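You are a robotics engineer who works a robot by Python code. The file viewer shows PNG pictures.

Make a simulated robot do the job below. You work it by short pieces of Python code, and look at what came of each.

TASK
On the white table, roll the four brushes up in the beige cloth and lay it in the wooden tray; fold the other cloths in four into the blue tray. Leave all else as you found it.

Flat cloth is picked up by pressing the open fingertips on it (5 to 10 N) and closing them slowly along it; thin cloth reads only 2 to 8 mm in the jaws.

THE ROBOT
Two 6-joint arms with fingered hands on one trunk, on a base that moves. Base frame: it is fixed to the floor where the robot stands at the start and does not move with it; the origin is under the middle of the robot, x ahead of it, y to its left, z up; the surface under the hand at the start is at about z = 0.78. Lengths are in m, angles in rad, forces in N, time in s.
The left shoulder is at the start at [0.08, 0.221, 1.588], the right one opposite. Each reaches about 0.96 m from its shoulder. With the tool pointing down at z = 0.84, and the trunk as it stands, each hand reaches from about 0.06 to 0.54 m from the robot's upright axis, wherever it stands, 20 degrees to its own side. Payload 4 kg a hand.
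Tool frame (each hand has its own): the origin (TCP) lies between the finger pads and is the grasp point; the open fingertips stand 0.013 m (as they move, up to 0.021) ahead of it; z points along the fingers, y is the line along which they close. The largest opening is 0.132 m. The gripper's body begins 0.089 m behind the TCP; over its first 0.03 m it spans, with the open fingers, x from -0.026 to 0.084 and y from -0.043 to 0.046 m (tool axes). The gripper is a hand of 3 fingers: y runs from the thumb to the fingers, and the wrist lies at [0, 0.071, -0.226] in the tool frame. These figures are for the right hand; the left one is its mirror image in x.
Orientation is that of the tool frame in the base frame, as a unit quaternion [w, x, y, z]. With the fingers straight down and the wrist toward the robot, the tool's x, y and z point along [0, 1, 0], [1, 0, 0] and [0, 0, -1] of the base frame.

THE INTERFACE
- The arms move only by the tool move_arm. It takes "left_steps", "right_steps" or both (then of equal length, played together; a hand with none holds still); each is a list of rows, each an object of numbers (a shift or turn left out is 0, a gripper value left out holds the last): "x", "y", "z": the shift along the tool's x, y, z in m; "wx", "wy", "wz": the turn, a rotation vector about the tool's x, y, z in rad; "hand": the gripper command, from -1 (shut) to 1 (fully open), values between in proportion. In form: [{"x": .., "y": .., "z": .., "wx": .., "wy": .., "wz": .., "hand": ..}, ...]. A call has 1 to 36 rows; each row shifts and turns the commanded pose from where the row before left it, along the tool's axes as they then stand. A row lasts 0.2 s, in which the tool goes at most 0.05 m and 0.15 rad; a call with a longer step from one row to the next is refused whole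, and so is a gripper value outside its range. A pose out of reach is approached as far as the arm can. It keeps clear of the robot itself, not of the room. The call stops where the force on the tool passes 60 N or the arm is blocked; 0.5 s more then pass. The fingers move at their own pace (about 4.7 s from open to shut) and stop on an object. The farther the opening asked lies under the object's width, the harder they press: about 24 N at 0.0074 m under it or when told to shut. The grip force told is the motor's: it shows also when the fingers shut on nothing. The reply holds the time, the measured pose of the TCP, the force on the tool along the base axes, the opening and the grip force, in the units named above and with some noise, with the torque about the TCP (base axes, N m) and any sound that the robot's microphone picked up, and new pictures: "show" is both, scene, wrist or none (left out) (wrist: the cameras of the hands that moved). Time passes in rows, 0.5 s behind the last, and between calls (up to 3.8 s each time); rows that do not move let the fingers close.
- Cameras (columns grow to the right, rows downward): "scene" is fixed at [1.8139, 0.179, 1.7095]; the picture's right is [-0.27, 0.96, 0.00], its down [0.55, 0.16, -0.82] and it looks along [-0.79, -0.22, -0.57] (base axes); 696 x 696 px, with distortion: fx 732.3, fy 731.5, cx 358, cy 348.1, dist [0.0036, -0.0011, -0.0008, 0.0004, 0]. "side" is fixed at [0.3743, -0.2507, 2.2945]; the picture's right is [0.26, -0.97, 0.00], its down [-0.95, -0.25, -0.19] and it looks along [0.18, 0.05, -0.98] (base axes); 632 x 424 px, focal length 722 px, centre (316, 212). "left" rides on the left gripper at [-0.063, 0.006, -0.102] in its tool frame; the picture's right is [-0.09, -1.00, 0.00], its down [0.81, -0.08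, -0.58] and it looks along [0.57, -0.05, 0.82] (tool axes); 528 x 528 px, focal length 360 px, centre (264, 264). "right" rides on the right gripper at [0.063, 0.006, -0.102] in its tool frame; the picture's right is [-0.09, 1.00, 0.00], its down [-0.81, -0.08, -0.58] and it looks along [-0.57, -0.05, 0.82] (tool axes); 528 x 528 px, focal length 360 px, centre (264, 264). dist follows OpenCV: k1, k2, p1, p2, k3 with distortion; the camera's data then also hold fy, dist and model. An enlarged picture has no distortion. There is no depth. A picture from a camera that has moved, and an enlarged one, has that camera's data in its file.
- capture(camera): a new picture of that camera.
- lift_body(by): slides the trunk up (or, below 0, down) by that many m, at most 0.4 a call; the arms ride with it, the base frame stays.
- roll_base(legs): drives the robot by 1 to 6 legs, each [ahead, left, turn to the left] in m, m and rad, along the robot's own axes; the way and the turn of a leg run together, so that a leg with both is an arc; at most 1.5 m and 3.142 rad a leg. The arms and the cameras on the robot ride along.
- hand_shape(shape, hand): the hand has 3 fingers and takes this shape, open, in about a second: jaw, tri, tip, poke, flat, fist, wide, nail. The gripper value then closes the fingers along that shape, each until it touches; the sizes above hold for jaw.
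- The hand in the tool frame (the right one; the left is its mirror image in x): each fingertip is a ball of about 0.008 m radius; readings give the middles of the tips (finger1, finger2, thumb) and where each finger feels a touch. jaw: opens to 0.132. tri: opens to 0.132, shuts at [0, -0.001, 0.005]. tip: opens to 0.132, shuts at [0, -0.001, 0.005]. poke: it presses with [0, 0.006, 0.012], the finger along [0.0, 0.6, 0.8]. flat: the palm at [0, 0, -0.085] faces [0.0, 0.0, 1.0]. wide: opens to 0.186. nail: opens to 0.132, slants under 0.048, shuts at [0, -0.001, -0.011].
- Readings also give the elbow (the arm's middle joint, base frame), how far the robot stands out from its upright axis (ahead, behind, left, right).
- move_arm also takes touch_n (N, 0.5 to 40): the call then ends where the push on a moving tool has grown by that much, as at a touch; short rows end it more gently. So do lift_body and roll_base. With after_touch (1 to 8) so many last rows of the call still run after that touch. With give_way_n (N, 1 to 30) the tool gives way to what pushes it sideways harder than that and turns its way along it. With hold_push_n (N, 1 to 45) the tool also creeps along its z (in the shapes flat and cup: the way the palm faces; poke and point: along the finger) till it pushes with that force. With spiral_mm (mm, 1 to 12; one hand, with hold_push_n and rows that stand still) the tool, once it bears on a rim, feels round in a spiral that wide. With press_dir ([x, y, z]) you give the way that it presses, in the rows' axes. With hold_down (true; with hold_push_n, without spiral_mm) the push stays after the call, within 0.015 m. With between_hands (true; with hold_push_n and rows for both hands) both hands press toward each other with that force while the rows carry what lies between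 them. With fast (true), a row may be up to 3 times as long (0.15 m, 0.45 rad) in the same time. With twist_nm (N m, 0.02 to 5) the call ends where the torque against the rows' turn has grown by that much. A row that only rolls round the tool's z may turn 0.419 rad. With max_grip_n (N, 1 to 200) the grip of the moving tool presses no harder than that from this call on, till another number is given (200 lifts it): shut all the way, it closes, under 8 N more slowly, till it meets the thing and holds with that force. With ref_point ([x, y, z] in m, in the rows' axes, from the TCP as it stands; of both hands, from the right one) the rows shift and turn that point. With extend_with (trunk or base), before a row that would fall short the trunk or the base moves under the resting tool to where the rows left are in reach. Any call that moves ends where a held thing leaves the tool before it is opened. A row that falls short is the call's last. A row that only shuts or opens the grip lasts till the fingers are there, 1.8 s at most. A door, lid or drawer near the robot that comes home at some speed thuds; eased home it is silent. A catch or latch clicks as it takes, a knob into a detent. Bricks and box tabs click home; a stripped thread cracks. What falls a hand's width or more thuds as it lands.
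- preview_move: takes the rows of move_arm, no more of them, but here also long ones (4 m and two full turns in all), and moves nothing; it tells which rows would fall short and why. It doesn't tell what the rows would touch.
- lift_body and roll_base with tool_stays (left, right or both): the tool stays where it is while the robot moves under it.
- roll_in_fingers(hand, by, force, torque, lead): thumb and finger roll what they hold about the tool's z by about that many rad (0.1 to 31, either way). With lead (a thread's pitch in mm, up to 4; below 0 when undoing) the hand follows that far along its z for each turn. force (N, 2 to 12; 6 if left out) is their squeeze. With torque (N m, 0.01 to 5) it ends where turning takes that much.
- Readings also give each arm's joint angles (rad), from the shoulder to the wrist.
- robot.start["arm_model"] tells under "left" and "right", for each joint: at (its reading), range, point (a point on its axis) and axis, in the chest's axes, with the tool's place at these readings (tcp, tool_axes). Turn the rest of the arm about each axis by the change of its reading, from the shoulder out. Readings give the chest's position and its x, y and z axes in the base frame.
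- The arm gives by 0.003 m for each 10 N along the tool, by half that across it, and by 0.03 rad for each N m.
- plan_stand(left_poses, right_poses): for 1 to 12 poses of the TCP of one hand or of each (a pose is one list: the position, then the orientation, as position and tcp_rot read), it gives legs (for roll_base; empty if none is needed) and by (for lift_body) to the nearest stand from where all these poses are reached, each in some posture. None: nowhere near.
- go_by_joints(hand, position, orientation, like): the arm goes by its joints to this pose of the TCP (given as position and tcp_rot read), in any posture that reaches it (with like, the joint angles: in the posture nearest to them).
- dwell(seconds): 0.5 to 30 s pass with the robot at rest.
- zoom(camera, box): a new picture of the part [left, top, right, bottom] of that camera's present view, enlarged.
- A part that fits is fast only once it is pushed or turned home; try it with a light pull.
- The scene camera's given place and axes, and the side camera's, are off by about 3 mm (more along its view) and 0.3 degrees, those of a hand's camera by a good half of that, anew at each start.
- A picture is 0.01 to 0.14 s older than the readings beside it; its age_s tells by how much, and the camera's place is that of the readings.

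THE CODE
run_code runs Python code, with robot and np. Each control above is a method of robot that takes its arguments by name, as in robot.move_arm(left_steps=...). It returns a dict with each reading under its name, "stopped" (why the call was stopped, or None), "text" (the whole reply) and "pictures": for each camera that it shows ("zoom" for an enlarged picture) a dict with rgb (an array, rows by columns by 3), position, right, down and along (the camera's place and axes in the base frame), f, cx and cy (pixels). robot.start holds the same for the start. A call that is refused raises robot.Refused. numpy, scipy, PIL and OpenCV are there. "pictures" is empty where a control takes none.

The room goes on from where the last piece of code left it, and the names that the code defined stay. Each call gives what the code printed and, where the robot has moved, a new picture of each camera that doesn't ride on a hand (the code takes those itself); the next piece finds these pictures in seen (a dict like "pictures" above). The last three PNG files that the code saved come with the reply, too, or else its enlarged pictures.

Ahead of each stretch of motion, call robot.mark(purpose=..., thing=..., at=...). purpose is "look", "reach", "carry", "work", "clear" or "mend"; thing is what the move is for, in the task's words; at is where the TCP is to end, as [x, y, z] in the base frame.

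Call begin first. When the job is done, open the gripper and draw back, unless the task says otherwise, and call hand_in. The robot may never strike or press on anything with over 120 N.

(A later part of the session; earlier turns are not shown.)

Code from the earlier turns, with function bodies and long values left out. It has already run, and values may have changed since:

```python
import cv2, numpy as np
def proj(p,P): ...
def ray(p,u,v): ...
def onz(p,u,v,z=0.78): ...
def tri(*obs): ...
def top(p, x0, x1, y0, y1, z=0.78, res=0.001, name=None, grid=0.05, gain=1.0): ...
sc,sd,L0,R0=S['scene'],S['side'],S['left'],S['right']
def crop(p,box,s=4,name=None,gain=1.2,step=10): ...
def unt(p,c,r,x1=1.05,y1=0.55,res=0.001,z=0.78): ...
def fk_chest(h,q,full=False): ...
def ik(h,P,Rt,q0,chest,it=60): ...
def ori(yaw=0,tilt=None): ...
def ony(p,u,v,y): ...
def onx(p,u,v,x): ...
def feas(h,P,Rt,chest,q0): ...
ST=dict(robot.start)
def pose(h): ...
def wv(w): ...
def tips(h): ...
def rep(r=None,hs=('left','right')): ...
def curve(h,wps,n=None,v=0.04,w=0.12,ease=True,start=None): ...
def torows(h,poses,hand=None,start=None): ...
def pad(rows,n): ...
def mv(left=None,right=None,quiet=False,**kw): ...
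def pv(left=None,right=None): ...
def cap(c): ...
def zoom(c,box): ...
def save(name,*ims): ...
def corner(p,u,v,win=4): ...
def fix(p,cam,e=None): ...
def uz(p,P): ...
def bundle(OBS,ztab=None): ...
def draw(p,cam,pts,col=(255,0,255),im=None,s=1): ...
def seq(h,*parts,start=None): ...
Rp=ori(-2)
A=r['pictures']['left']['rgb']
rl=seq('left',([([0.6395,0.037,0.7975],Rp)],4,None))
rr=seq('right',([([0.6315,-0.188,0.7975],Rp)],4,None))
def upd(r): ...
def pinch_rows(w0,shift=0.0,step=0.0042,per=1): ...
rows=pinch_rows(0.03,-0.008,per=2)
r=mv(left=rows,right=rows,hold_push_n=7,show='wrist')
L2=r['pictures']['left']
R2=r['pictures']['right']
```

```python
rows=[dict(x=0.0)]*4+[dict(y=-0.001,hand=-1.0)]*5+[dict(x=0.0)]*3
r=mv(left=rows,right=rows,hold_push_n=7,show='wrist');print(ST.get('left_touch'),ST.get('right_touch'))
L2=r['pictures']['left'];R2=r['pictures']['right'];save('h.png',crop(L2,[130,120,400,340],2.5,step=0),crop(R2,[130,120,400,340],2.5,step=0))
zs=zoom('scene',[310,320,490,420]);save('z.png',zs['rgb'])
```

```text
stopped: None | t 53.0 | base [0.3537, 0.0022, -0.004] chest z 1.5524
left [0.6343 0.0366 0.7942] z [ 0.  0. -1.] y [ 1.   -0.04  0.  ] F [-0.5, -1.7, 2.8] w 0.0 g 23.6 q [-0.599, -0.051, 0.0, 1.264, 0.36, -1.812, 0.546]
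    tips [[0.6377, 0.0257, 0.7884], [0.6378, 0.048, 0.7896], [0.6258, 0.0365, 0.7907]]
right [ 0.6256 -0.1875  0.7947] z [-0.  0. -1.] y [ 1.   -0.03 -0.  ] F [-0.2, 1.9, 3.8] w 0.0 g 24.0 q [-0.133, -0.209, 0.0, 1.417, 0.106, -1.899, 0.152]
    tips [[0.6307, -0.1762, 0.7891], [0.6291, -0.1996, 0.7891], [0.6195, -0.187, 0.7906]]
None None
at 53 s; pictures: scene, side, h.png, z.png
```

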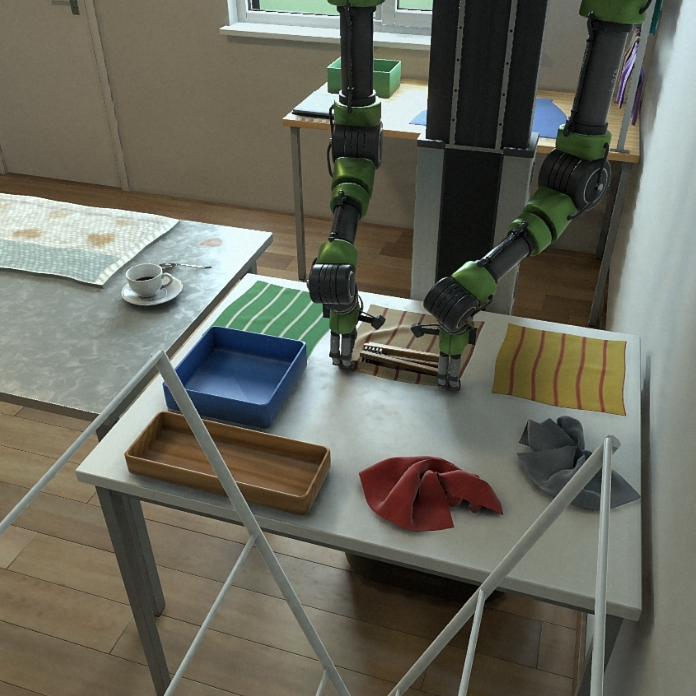

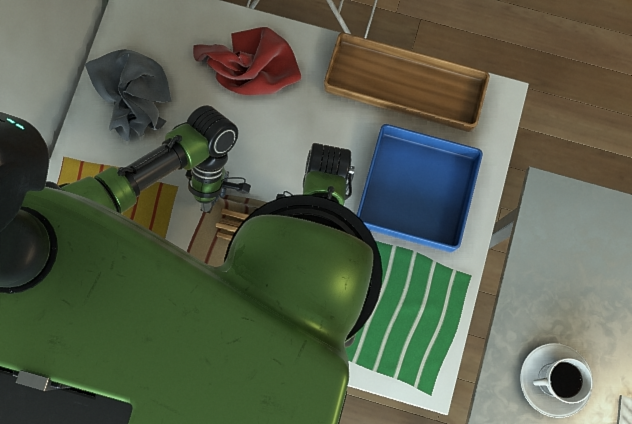

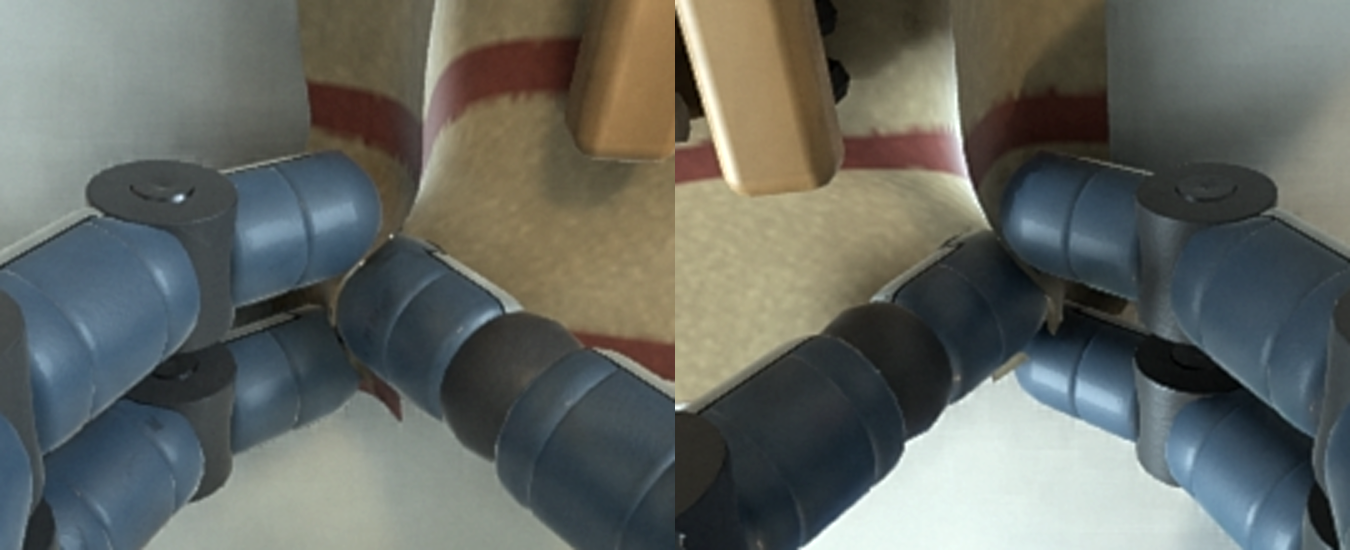

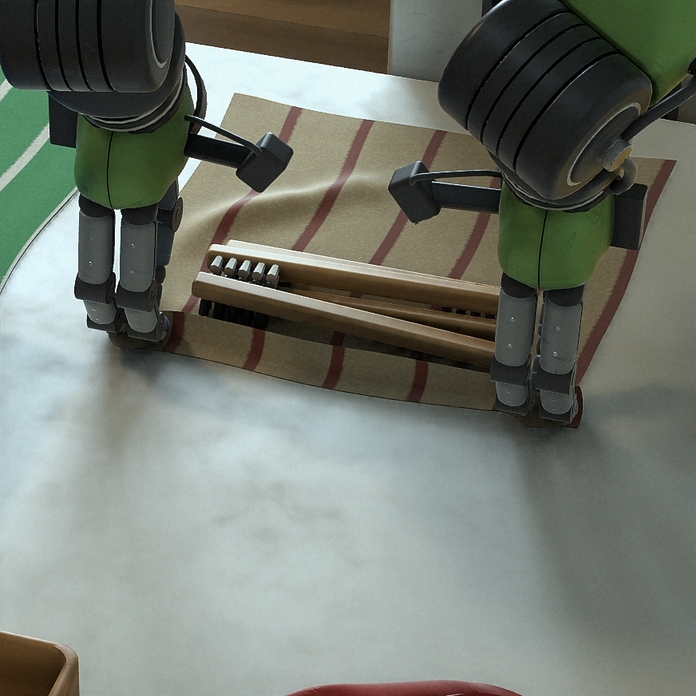

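```python
def T(t,yaw=-2): return ori(yaw,[0,-t,0])
robot.mark(purpose='work',thing='beige cloth',at=[0.545,0.036,0.815])
rl=seq('left',([([0.629,0.035,0.815],T(4)),([0.608,0.035,0.838],T(14))],7,None))
rr=seq('right',([([0.620,-0.186,0.815],T(4)),([0.600,-0.186,0.838],T(14))],7,None))
r=mv(left=rl,right=rr,show='wrist')
L2=r['pictures']['left'];R2=r['pictures']['right'];save('h.png',L2['rgb'],R2['rgb'])
zs=zoom('scene',[310,270,500,420]);save('z.png',zs['rgb'])
```

```text
stopped: None | t 55.0 | base [0.3537, 0.0022, -0.004] chest z 1.5524
left [0.608  0.0357 0.8369] z [ 0.24  0.   -0.97] y [ 0.97 -0.04  0.24] F [0.6, -0.6, -0.3] w 0.0 g 24.2 q [-0.78, -0.272, 0.0, 1.635, 0.3, -1.703, 0.744]
    tips [[0.6113, 0.0237, 0.8337], [0.6125, 0.0471, 0.8332], [0.6022, 0.0357, 0.8324]]
right [ 0.6    -0.1861  0.8376] z [ 0.24  0.   -0.97] y [ 0.97 -0.04  0.24] F [0.1, 0.7, -0.4] w 0.0 g 23.6 q [-0.192, -0.468, 0.0, 1.772, 0.108, -1.749, 0.211]
    tips [[0.6064, -0.1749, 0.8335], [0.6046, -0.1982, 0.8329], [0.5951, -0.1856, 0.8322]]
at 55 s; pictures: scene, side, h.png, z.png
```

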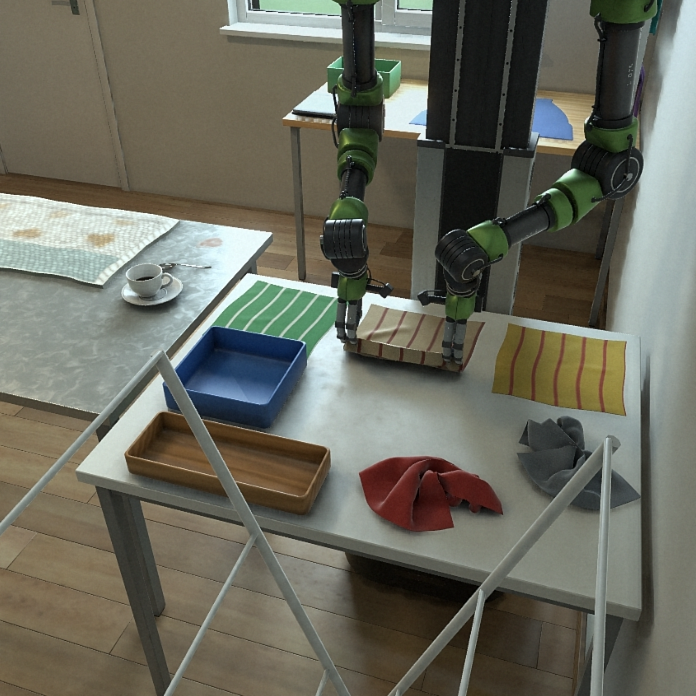

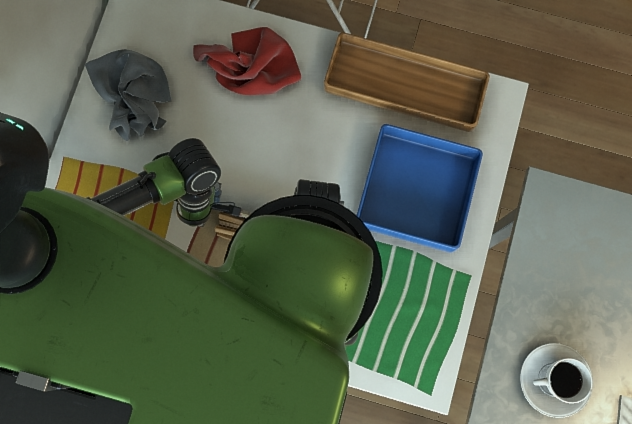

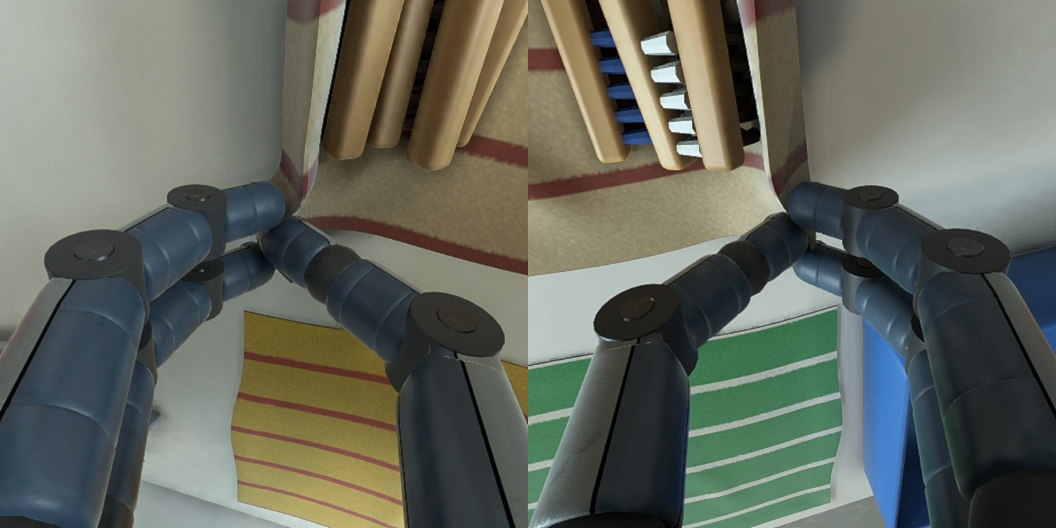

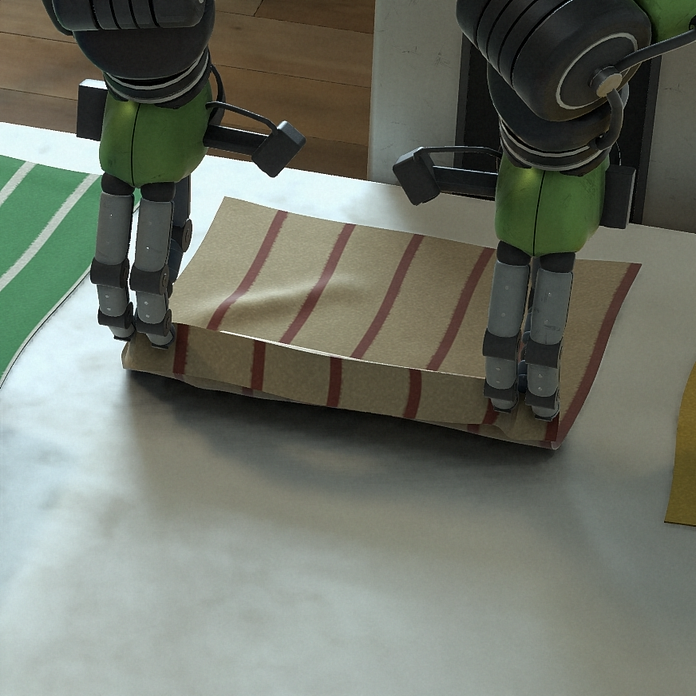

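```python
fR=fix(R2,'right');fL=fix(L2,'left')
print('blue head',onz(fR,84,158,0.794),'white head',onz(fR,160,166,0.805),'black head',onz(fR,194,165,0.815))
print('blue end',onz(fL,462,142,0.794),'white end',onz(fL,430,163,0.805),'brown',onz(fL,384,146,0.797),'black',onz(fL,344,155,0.805))
fz=fix(zs,'scene');print('near corners',onz(fz,224,197,0.7815),onz(fz,642,264,0.7815))
```

```text
blue head [ 0.5427 -0.1597  0.794 ] white head [ 0.5697 -0.165   0.805 ] black head [ 0.5818 -0.1641  0.815 ]
blue end [0.5508 0.008  0.794 ] white end [0.5613 0.0133 0.805 ] brown [0.5767 0.0118 0.797 ] black [0.5901 0.0143 0.805 ]
near corners [ 0.3731 -0.2016  0.7815] [0.3763 0.0723 0.7815]
at 55 s; pictures: none, as the robot has not moved
```

```python
rl=seq('left',([([0.580,0.035,0.842],T(22)),([0.550,0.036,0.832],T(32))],8,None))
rr=seq('right',([([0.572,-0.186,0.842],T(22)),([0.542,-0.185,0.832],T(32))],8,None))
r=mv(left=rl,right=rr,show='wrist')
L2=r['pictures']['left'];R2=r['pictures']['right'];save('h.png',L2['rgb'],R2['rgb'])
zs=zoom('scene',[320,270,500,400]);save('z.png',zs['rgb'])
```

```text
stopped: None | t 57.9 | base [0.3537, 0.0022, -0.004] chest z 1.5524
left [0.5504 0.0358 0.8311] z [ 0.53 -0.   -0.85] y [ 0.85 -0.03  0.53] F [-0.4, -0.5, 0.6] w 0.0 g 24.2 q [-1.279, -0.435, 0.0, 1.709, 0.129, -1.33, 1.229]
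    tips [[0.5546, 0.0238, 0.8292], [0.5557, 0.0472, 0.8289], [0.5463, 0.0357, 0.825]]
right [ 0.5412 -0.1855  0.8318] z [ 0.53 -0.   -0.85] y [ 0.85 -0.04  0.53] F [-0.6, 1.5, -0.3] w 0.0 g 23.9 q [-0.654, -0.745, 0.0, 1.84, 0.105, -1.194, 0.635]
    tips [[0.5486, -0.1743, 0.8298], [0.547, -0.1977, 0.8289], [0.5382, -0.185, 0.8251]]
at 58 s; pictures: scene, side, h.png, z.png
```

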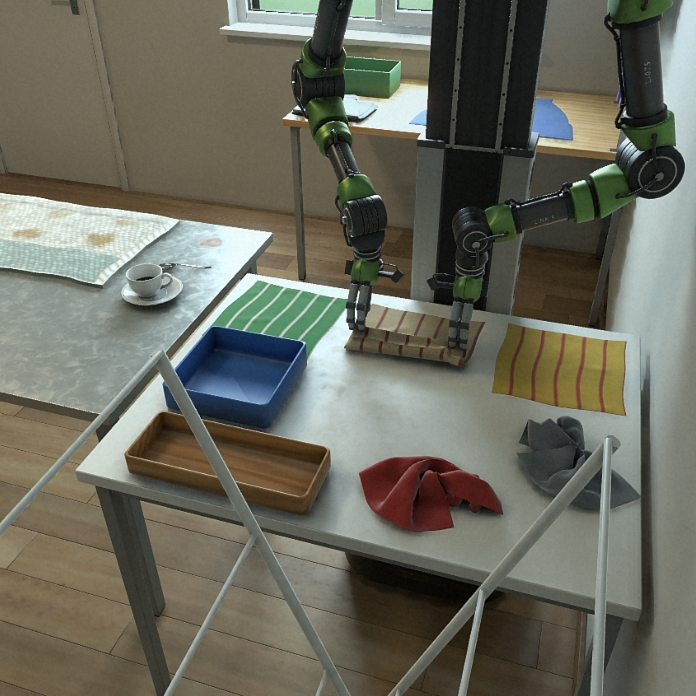

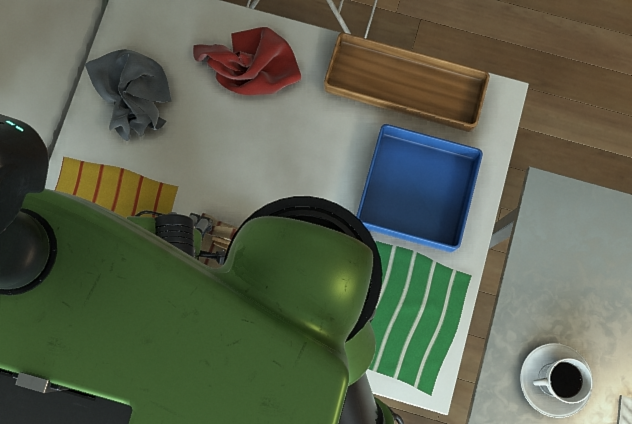

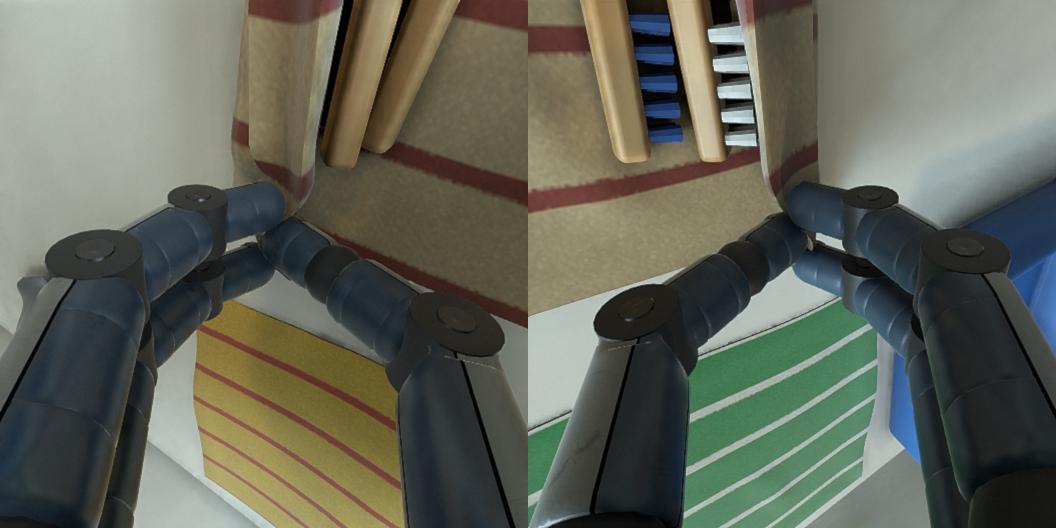

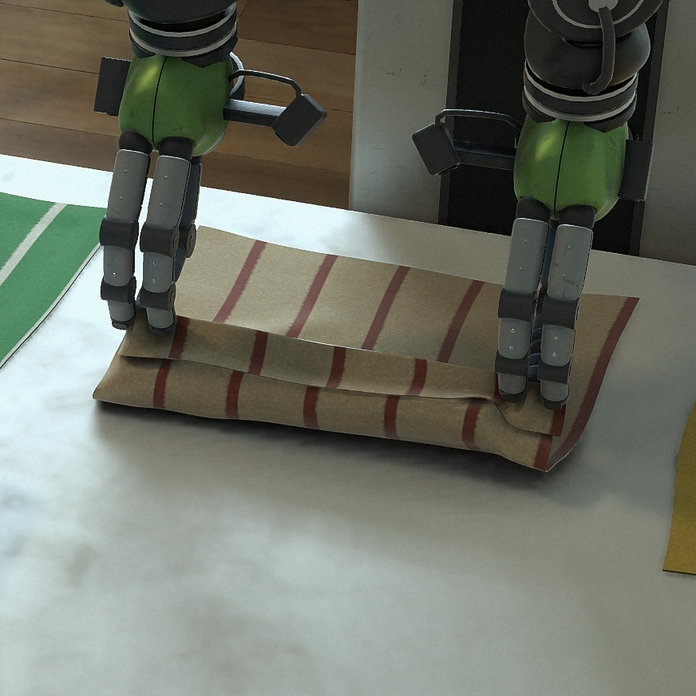

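```python
print(ST['left_elbow'],ST['right_elbow'],ST['stands out'])
fs=fix(sd,'side')
for z in (0,0.07,0.1): print(z,onz(fs,91,313,z),onz(fs,57,423,z),onz(fs,100,316,z),onz(fs,68,423,z))
fc=fix(sc,'scene');print('table left edge',onz(fc,641,336,0.78),onz(fc,641,612,0.78))
crop(sd,[20,280,140,424],5,'c1.png');crop(sc,[560,200,696,400],4,'c2.png')
fR=fix(R2,'right');fL=fix(L2,'left')
print('blue head',onz(fR,104,157,0.794),'white head',onz(fR,184,157,0.80))
print('blue end',onz(fL,376,147,0.794),'white end',onz(fL,341,162,0.803))
fz=fix(zs,'scene');print('fold ends',onz(fz,93,400,0.783),onz(fz,545,471,0.783),'near left',onz(fz,640,298,0.7815))
```

```text
[0.402, 0.338, 1.197] [0.252, -0.359, 1.2511] [0.29, 0.29, 0.41, 0.44]
0 [0.3021 0.4601 0.    ] [-0.0429  0.4559  0.    ] [0.3005 0.4298 0.    ] [-0.0342  0.4233  0.    ]
0.07 [0.3043 0.4385 0.07  ] [-0.0302  0.4344  0.07  ] [0.3027 0.409  0.07  ] [-0.0218  0.4028  0.07  ]
0.1 [0.3053 0.4292 0.1   ] [-0.0247  0.4251  0.1   ] [0.3037 0.4002 0.1   ] [-0.0165  0.394   0.1   ]
table left edge [0.3333 0.416  0.78  ] [1.0797 0.3977 0.78  ]
blue head [ 0.5052 -0.1554  0.794 ] white head [ 0.5296 -0.1612  0.8   ]
blue end [0.5335 0.0094 0.794 ] white end [0.5416 0.0141 0.803 ]
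fold ends [ 0.5699 -0.2093  0.783 ] [0.565  0.0473 0.783 ] near left [0.3761 0.0728 0.7815]
at 58 s; pictures: c1.png, c2.png
```

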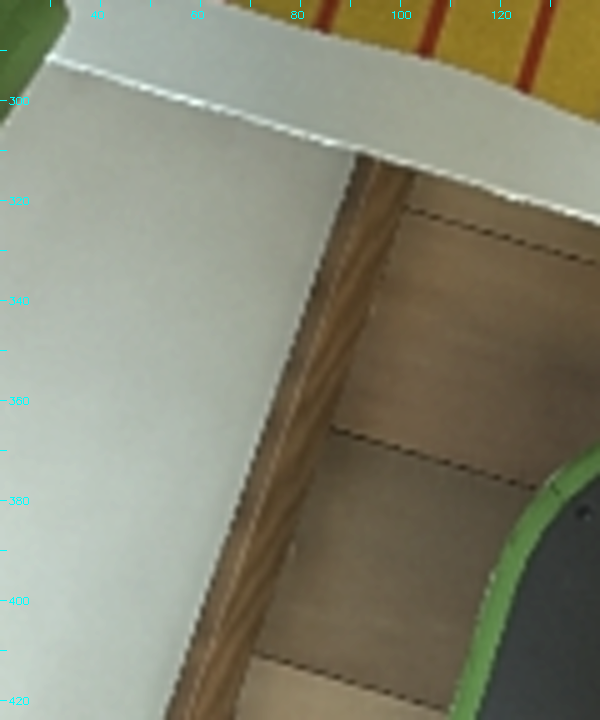

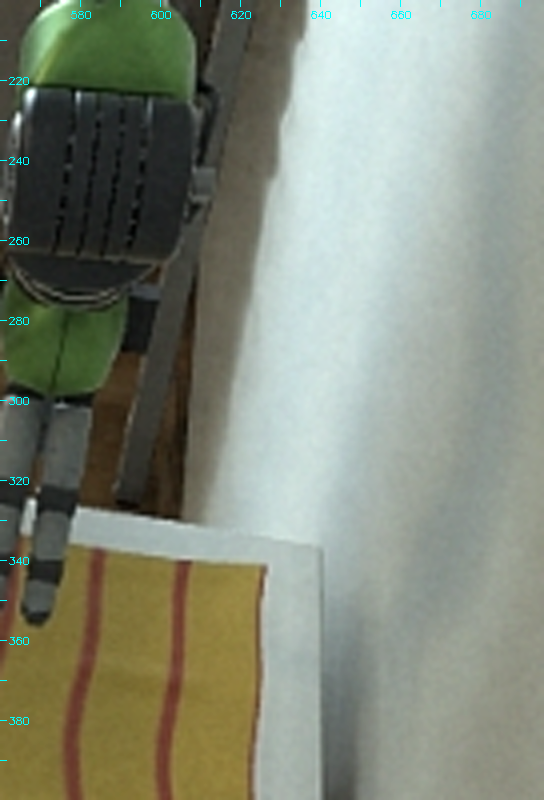

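```python
def chest_now():
    A=np.array(ST['chest axes']).T;u,_,vt=np.linalg.svd(A)
    return np.array(ST['chest position'],float),u@vt
def sim(h,poses,dbase=(0,0,0),q=None,verbose=True):
    c,A=chest_now();c=c+np.array(dbase);q=np.array(ST[h+'_joint angles'] if q is None else q,float)
    E=[];W=[];err=[];Q=[]
    for P,R in poses:
        q,e=ik(h,A.T@(P-c),A.T@R,q,np.zeros(3),it=25)
        _,_,pts,_=fk_chest(h,q,True);E.append(A@pts[3]+c);W.append(A@pts[5]+c);err.append(e);Q.append(q.copy())
    E=np.array(E);W=np.array(W);Q=np.array(Q)
    if verbose: print(h,'elbow y max %.3f min %.3f, z min %.2f | wrist y max %.3f z min %.2f | err max %.4f at %d | dq max %.2f | q end'%(E[:,1].max(),E[:,1].min(),E[:,2].min(),W[:,1].max(),W[:,2].min(),max(err),int(np.argmax(err)),np.abs(np.diff(Q,axis=0)).max() if len(Q)>1 else 0),q.round(2))
    return q,max(err),E,W
for db in [(-0.04,-0.015,0),(-0.08,-0.03,0),(-0.13,-0.05,0)]:
    print(db)
    sim('left',[pose('left')],db);sim('right',[pose('right')],db)
db=(-0.13,-0.05,0)
sim('left',curve('left',[([0.52,0.036,0.812],T(36)),([0.49,0.04,0.84],T(25)),([0.405,0.045,0.795],T(0)),([0.47,0.04,0.88],T(0)),([0.57,0.04,0.82],T(0))]),db)
sim('right',curve('right',[([0.51,-0.185,0.812],T(36)),([0.49,-0.18,0.84],T(25)),([0.40,-0.178,0.795],T(0)),([0.47,-0.18,0.88],T(0)),([0.57,-0.18,0.82],T(0))]),db)
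robot.mark(purpose='work',thing='beige cloth',at=[0.52,0.036,0.812])
r=upd(robot.roll_base(legs=[[-0.13,-0.05,0]],tool_stays='both'));rep(r);print(ST['left_elbow'],ST['stands out'])
```

```text
(-0.04, -0.015, 0)
left elbow y max 0.309 min 0.309, z min 1.20 | wrist y max 0.034 z min 1.06 | err max 0.0000 at 0 | dq max 0.00 | q end [-1.05 -0.43  0.    1.7   0.11 -1.36  1.  ]
right elbow y max -0.334 min -0.334, z min 1.23 | wrist y max -0.187 z min 1.06 | err max 0.0000 at 0 | dq max 0.00 | q end [-0.52 -0.64  0.    1.81  0.09 -1.28  0.51]
(-0.08, -0.03, 0)
left elbow y max 0.272 min 0.272, z min 1.19 | wrist y max 0.034 z min 1.06 | err max 0.0000 at 0 | dq max 0.00 | q end [-0.84 -0.4   0.    1.68  0.09 -1.39  0.8 ]
right elbow y max -0.327 min -0.327, z min 1.21 | wrist y max -0.187 z min 1.06 | err max 0.0000 at 0 | dq max 0.00 | q end [-0.48 -0.54  0.    1.77  0.08 -1.34  0.48]
(-0.13, -0.05, 0)
left elbow y max 0.221 min 0.221, z min 1.19 | wrist y max 0.034 z min 1.06 | err max 0.0000 at 0 | dq max 0.00 | q end [-0.62 -0.34  0.    1.64  0.07 -1.42  0.59]
right elbow y max -0.323 min -0.323, z min 1.19 | wrist y max -0.187 z min 1.06 | err max 0.0000 at 0 | dq max 0.00 | q end [-0.45 -0.41  0.    1.7   0.08 -1.4   0.46]
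left elbow y max 0.246 min 0.152, z min 1.18 | wrist y max 0.042 z min 1.02 | err max 0.0313 at 11 | dq max 0.14 | q end [-0.36  0.02  0.    1.26  0.23 -1.95  0.35]
right elbow y max -0.264 min -0.349, z min 1.18 | wrist y max -0.180 z min 1.02 | err max 0.0374 at 11 | dq max 0.15 | q end [-0.27 -0.01  0.    1.29  0.2  -1.96  0.31]
stopped: None | t 61.3 | base [0.2224, -0.0506, -0.007] chest z 1.5524
left [0.5483 0.0389 0.8314] z [ 0.53 -0.   -0.85] y [ 0.85 -0.03  0.53] F [-0.4, -0.3, 0.3] w 0.0 g 24.1 q [-0.625, -0.346, 0.0, 1.649, 0.066, -1.424, 0.593]
    tips [[0.5525, 0.0269, 0.8295], [0.5536, 0.0503, 0.8292], [0.5442, 0.0388, 0.8253]]
right [ 0.539  -0.1824  0.8316] z [ 0.53 -0.   -0.85] y [ 0.85 -0.03  0.53] F [-0.8, 1.3, 0.0] w 0.0 g 24.5 q [-0.456, -0.422, 0.0, 1.702, 0.077, -1.395, 0.461]
    tips [[0.5464, -0.1712, 0.8296], [0.5448, -0.1945, 0.8287], [0.536, -0.1819, 0.8249]]
[0.229, 0.226, 1.1871] [0.35, 0.29, 0.35, 0.34]
at 62 s; pictures: scene, side
```

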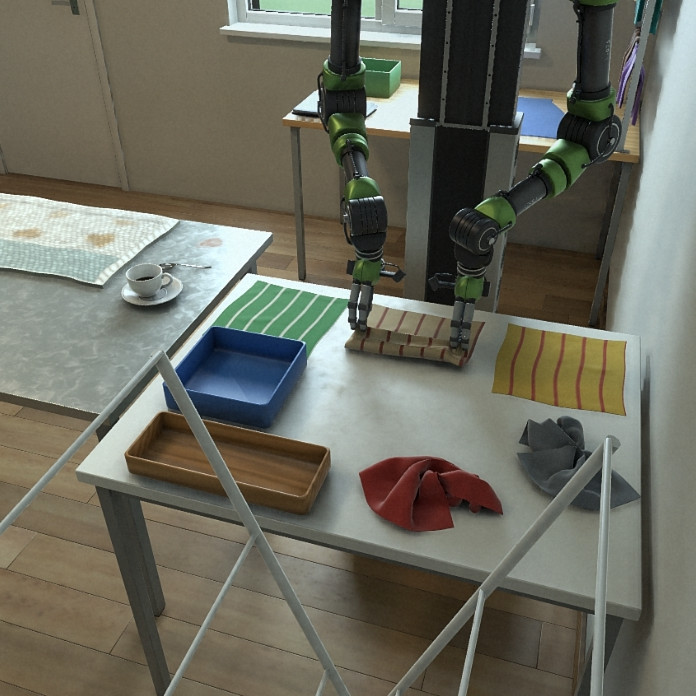

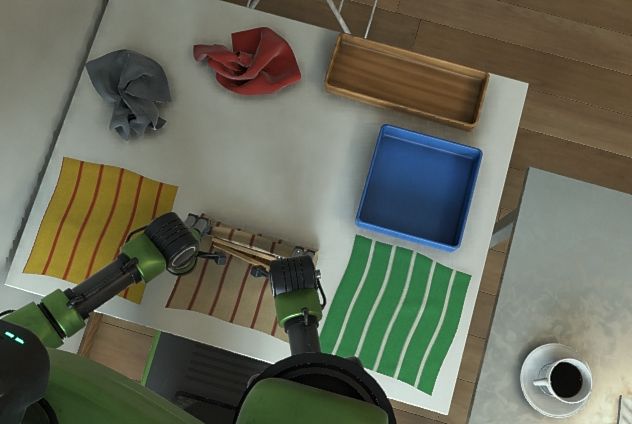

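```python
rl=seq('left',([([0.535,0.037,0.823],T(36)),([0.520,0.037,0.809],T(40))],6,None))
rr=seq('right',([([0.522,-0.184,0.823],T(36)),([0.503,-0.184,0.809],T(40))],6,None))
r=mv(left=rl,right=rr,show='wrist')
L2=r['pictures']['left'];R2=r['pictures']['right'];save('h.png',L2['rgb'],R2['rgb'])
zs=zoom('scene',[320,270,500,400]);zt=zoom('side',[160,195,340,345]);save('z.png',zs['rgb'],top(fix(zt,'side'),0.34,0.64,-0.25,0.11,z=0.79,res=0.0005))
```

```text
stopped: None | t 63.6 | base [0.2225, -0.0506, -0.007] chest z 1.5524
left [0.5195 0.0371 0.8096] z [ 0.64  0.   -0.77] y [ 0.76 -0.04  0.64] F [-0.8, -0.1, 1.3] w 0.0 g 23.7 q [-0.827, -0.412, 0.0, 1.59, -0.019, -1.197, 0.813]
    tips [[0.5239, 0.0251, 0.8082], [0.5251, 0.0485, 0.8082], [0.5163, 0.0371, 0.803]]
right [ 0.5028 -0.1838  0.8094] z [ 0.64  0.   -0.77] y [ 0.77 -0.03  0.64] F [-0.6, 2.2, -0.6] w 0.0 g 24.0 q [-0.644, -0.522, 0.0, 1.649, 0.019, -1.114, 0.651]
    tips [[0.5103, -0.1725, 0.8085], [0.509, -0.1959, 0.8073], [0.5008, -0.1833, 0.8023]]
at 64 s; pictures: scene, side, h.png, z.png
```

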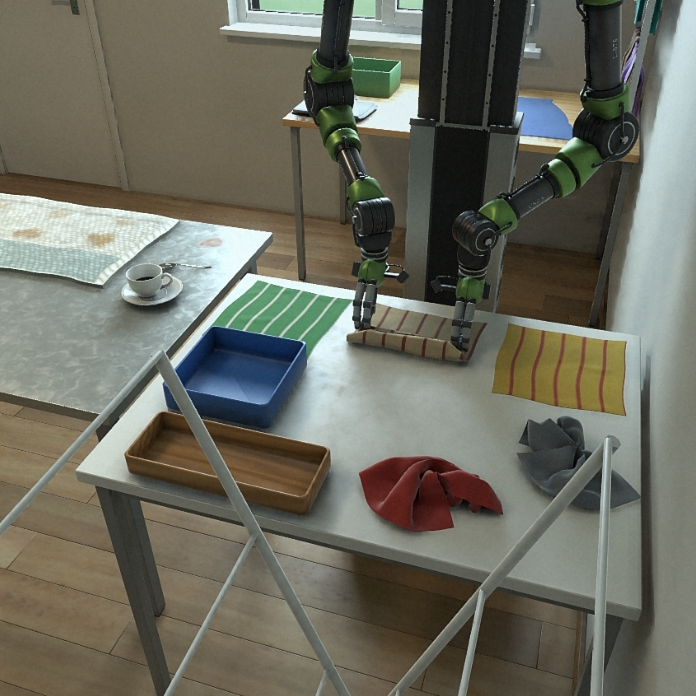

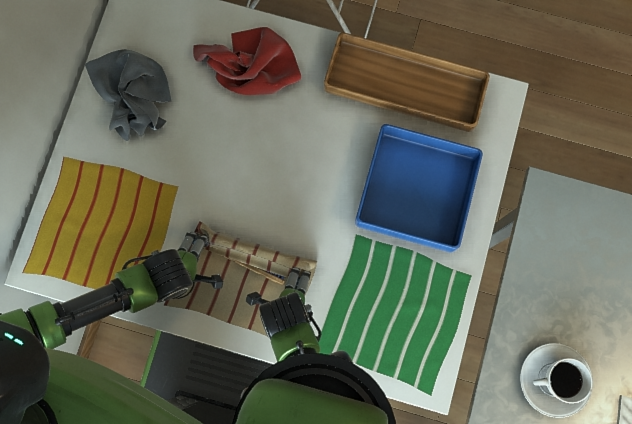

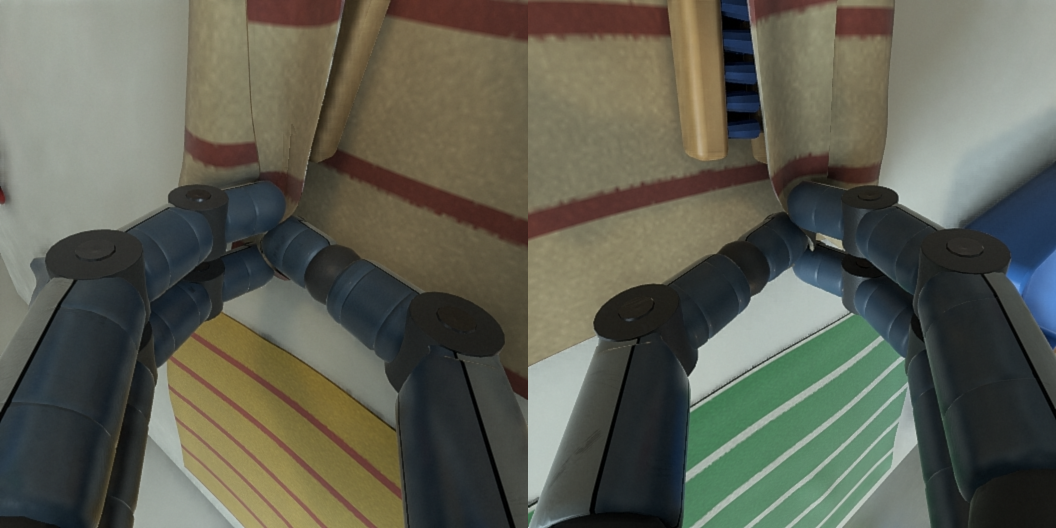

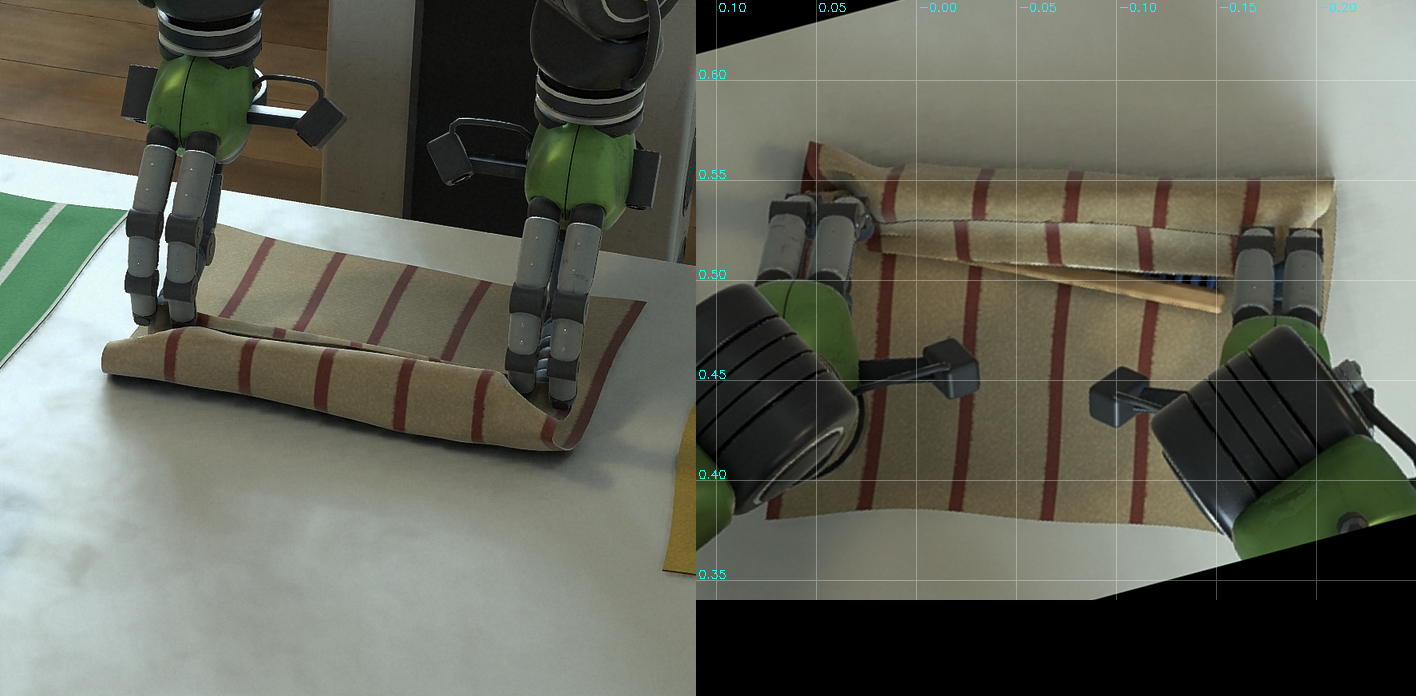

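```python
robot.mark(purpose='clear',thing='beige cloth',at=[0.515,0.037,0.812])
rows=[dict(y=0.001,hand=wv(0.024))]*3+[dict(x=0.0)]*3
r=mv(left=rows,right=rows,show='wrist')
L2=r['pictures']['left'];R2=r['pictures']['right'];save('h.png',L2['rgb'],R2['rgb'])
zs=zoom('scene',[320,270,500,400]);zt=zoom('side',[160,195,340,345]);save('z.png',zs['rgb'],top(fix(zt,'side'),0.34,0.64,-0.25,0.11,z=0.79,res=0.0005))
```

```text
stopped: None | t 65.6 | base [0.2225, -0.0506, -0.007] chest z 1.5524
left [0.5223 0.0372 0.811 ] z [ 0.64  0.   -0.77] y [ 0.76 -0.04  0.64] F [-0.6, 1.2, 0.4] w 0.0248 g 0.1 q [-0.817, -0.408, 0.0, 1.593, -0.019, -1.203, 0.803]
    tips [[0.5411, 0.0239, 0.8192], [0.5408, 0.0488, 0.8202], [0.5095, 0.0382, 0.7945]]
right [ 0.506  -0.1845  0.8108] z [ 0.64  0.   -0.77] y [ 0.77 -0.03  0.64] F [-0.8, 0.8, -0.9] w 0.0248 g 0.2 q [-0.628, -0.518, 0.0, 1.653, 0.019, -1.119, 0.635]
    tips [[0.5249, -0.1728, 0.8201], [0.5241, -0.1969, 0.8191], [0.4915, -0.1832, 0.7941]]
at 66 s; pictures: scene, side, h.png, z.png
```

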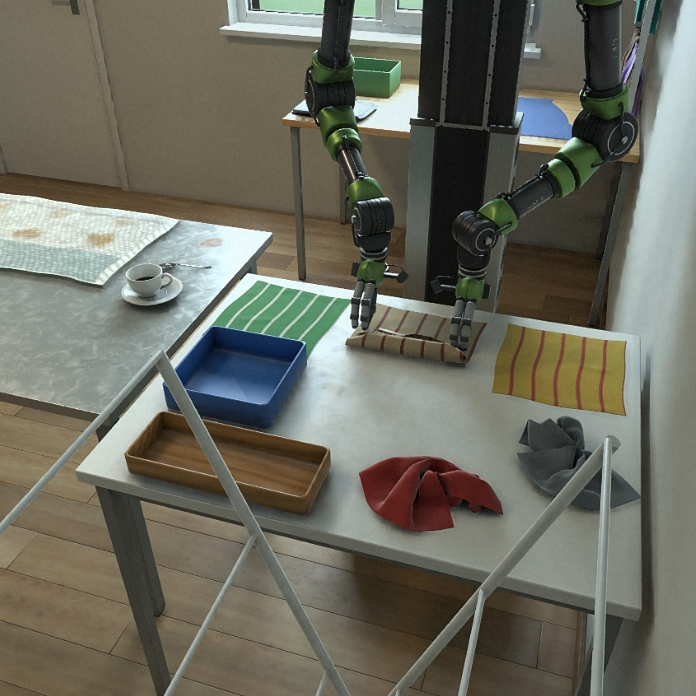

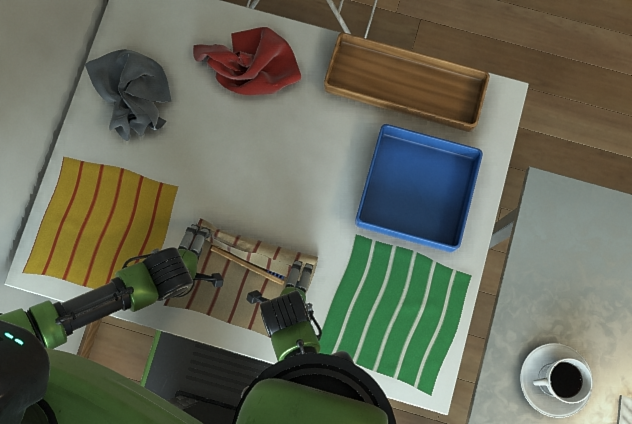

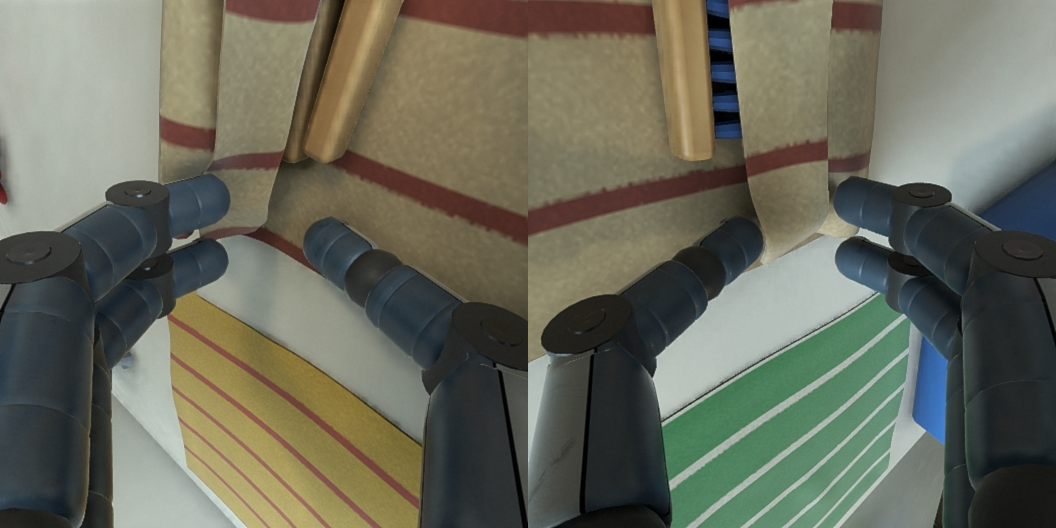

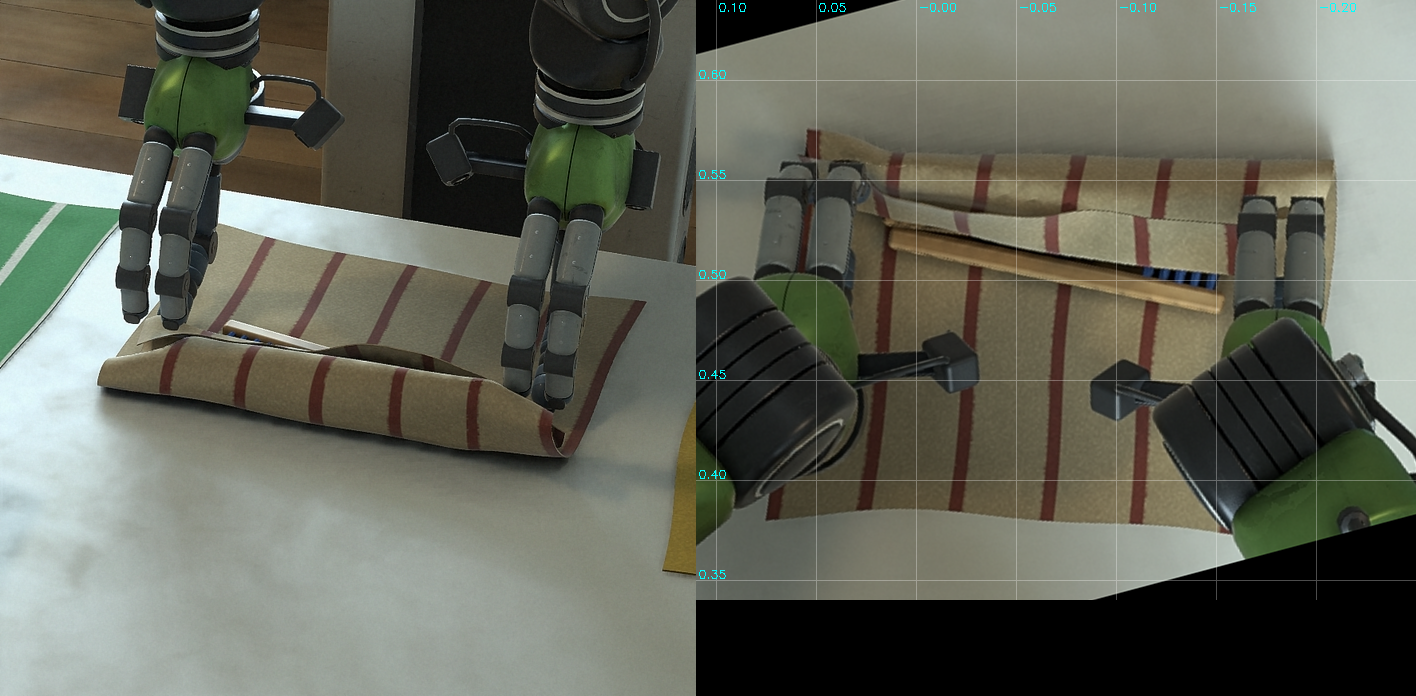

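```python
def at_f(F,R,w,which='f'):
    """TCP so that the fingers' (or thumb's) tip middle is at F"""
    o=np.array([0,w/2+0.0085,0.005]) if which=='f' else np.array([0,-w/2-0.009,0.004])
    return np.array(F,float)-R@o
robot.mark(purpose='work',thing='beige cloth',at=[0.47,0.04,0.81])
w=0.024
rl=seq('left',([(at_f([0.553,0.040,0.816],T(20),w),T(20)),(at_f([0.552,0.040,0.805],T(8),w),T(8))],6,None),([(at_f([0.52,0.040,0.805],T(6),w),T(6)),(at_f([0.49,0.040,0.803],T(4),w),T(4))],8,None))
rr=seq('right',([(at_f([0.538,-0.187,0.816],T(20),w),T(20)),(at_f([0.537,-0.187,0.803],T(8),w),T(8))],6,None),([(at_f([0.505,-0.187,0.803],T(6),w),T(6)),(at_f([0.47,-0.187,0.802],T(4),w),T(4))],8,None))
r=mv(left=rl,right=rr,show='wrist')
def look(sb=[320,270,500,400],tb=[160,195,340,345],ext=(0.34,0.64,-0.25,0.11),z=0.79,res=0.0005):
    global zs,zt
    zs=zoom('scene',sb);zt=zoom('side',tb);save('z.png',zs['rgb'],top(fix(zt,'side'),*ext,z=z,res=res,gain=1.15))
def hands(r):
    global L2,R2
    ims=[]
    if 'left' in r['pictures']: L2=r['pictures']['left'];ims.append(L2['rgb'])
    if 'right' in r['pictures']: R2=r['pictures']['right'];ims.append(R2['rgb'])
    save('h.png',*ims)
hands(r);look()
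```

```text
stopped: None | t 68.9 | base [0.2225, -0.0506, -0.007] chest z 1.5524
left [0.4694 0.0404 0.8068] z [ 0.07 -0.   -1.  ] y [ 1.   -0.04  0.07] F [-0.6, 0.4, 0.2] w 0.0248 g 0.0 q [-0.539, -0.25, 0.0, 1.503, 0.297, -1.806, 0.496]
    tips [[0.4894, 0.027, 0.8025], [0.4898, 0.0519, 0.8033], [0.4494, 0.0414, 0.8009]]
right [ 0.4493 -0.1863  0.8054] z [ 0.07 -0.   -1.  ] y [ 1.   -0.04  0.07] F [0.1, 0.2, -0.2] w 0.0248 g 0.0 q [-0.389, -0.344, 0.0, 1.571, 0.244, -1.805, 0.405]
    tips [[0.4701, -0.1747, 0.8017], [0.4688, -0.1988, 0.8015], [0.4277, -0.1849, 0.8004]]
at 69 s; pictures: scene, side, h.png, z.png
```

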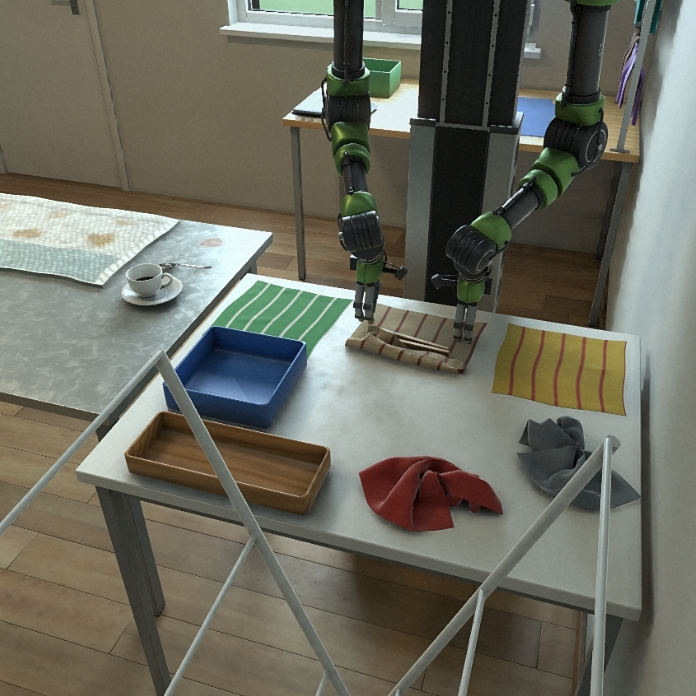

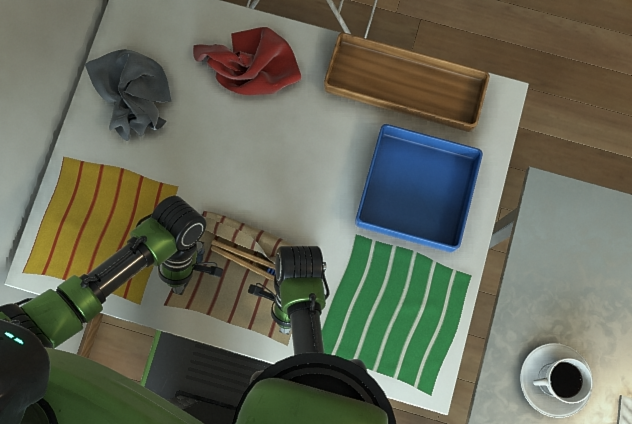

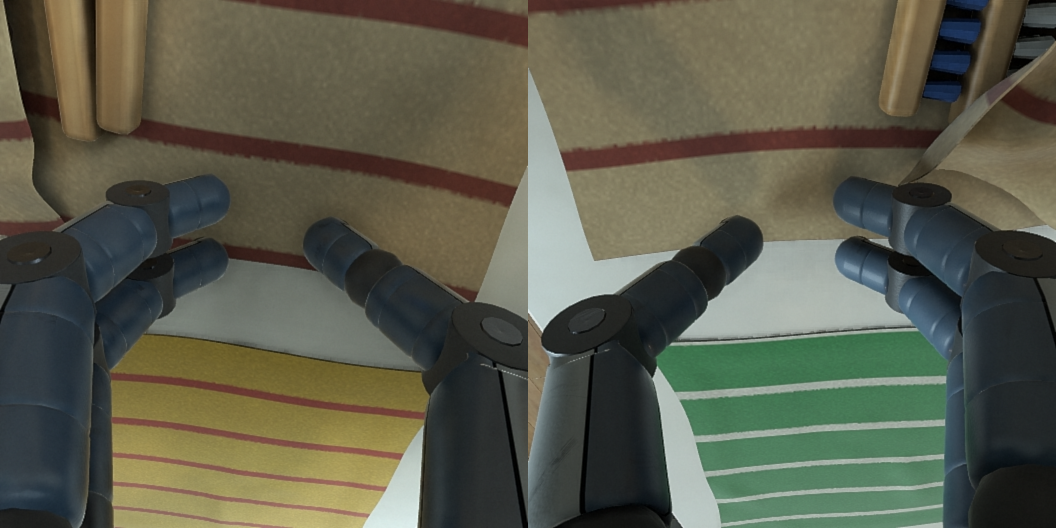

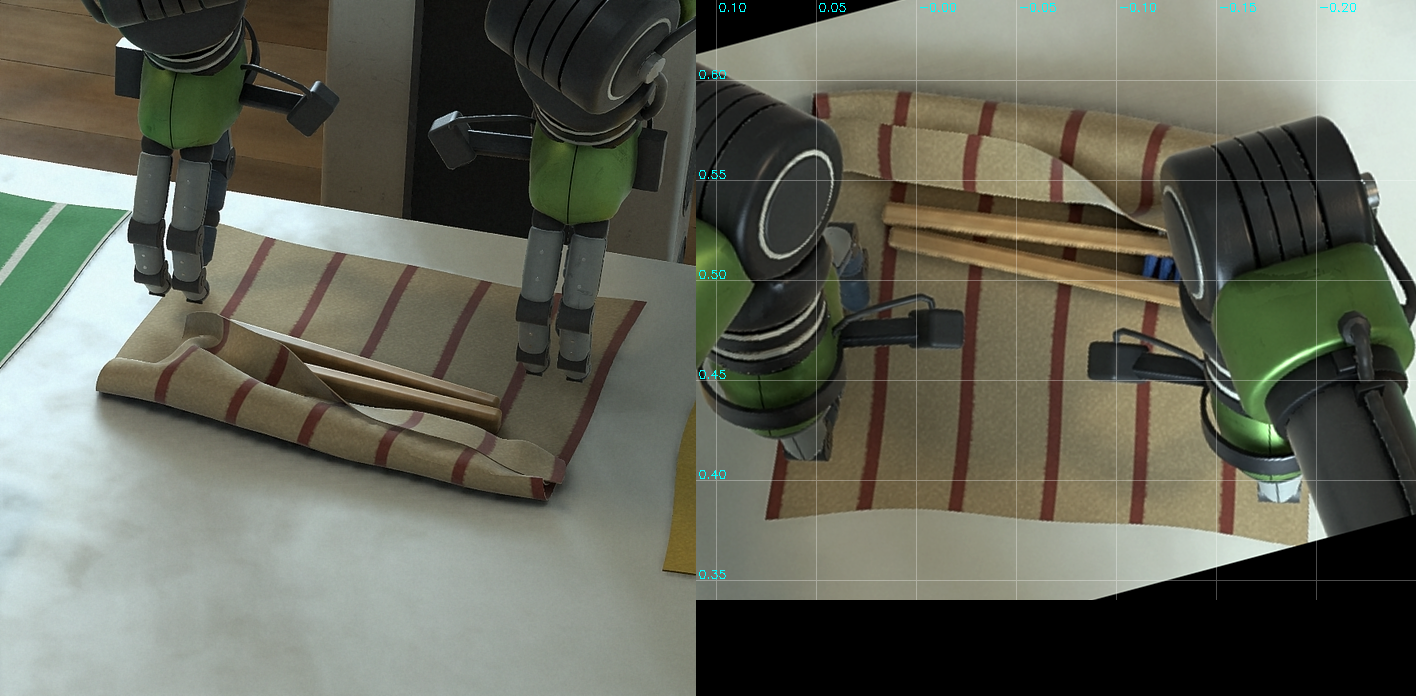

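```python
zs=zoom('scene',[340,305,480,385]);zt=zoom('side',[190,200,300,290])
save('z.png',np.clip(zs['rgb']*1.25,0,255).astype(np.uint8));save('z2.png',top(fix(zt,'side'),0.46,0.62,-0.2,0.08,z=0.795,res=0.00025,gain=1.25,grid=0.02))
```

```text
at 69 s; pictures: z.png, z2.png
```

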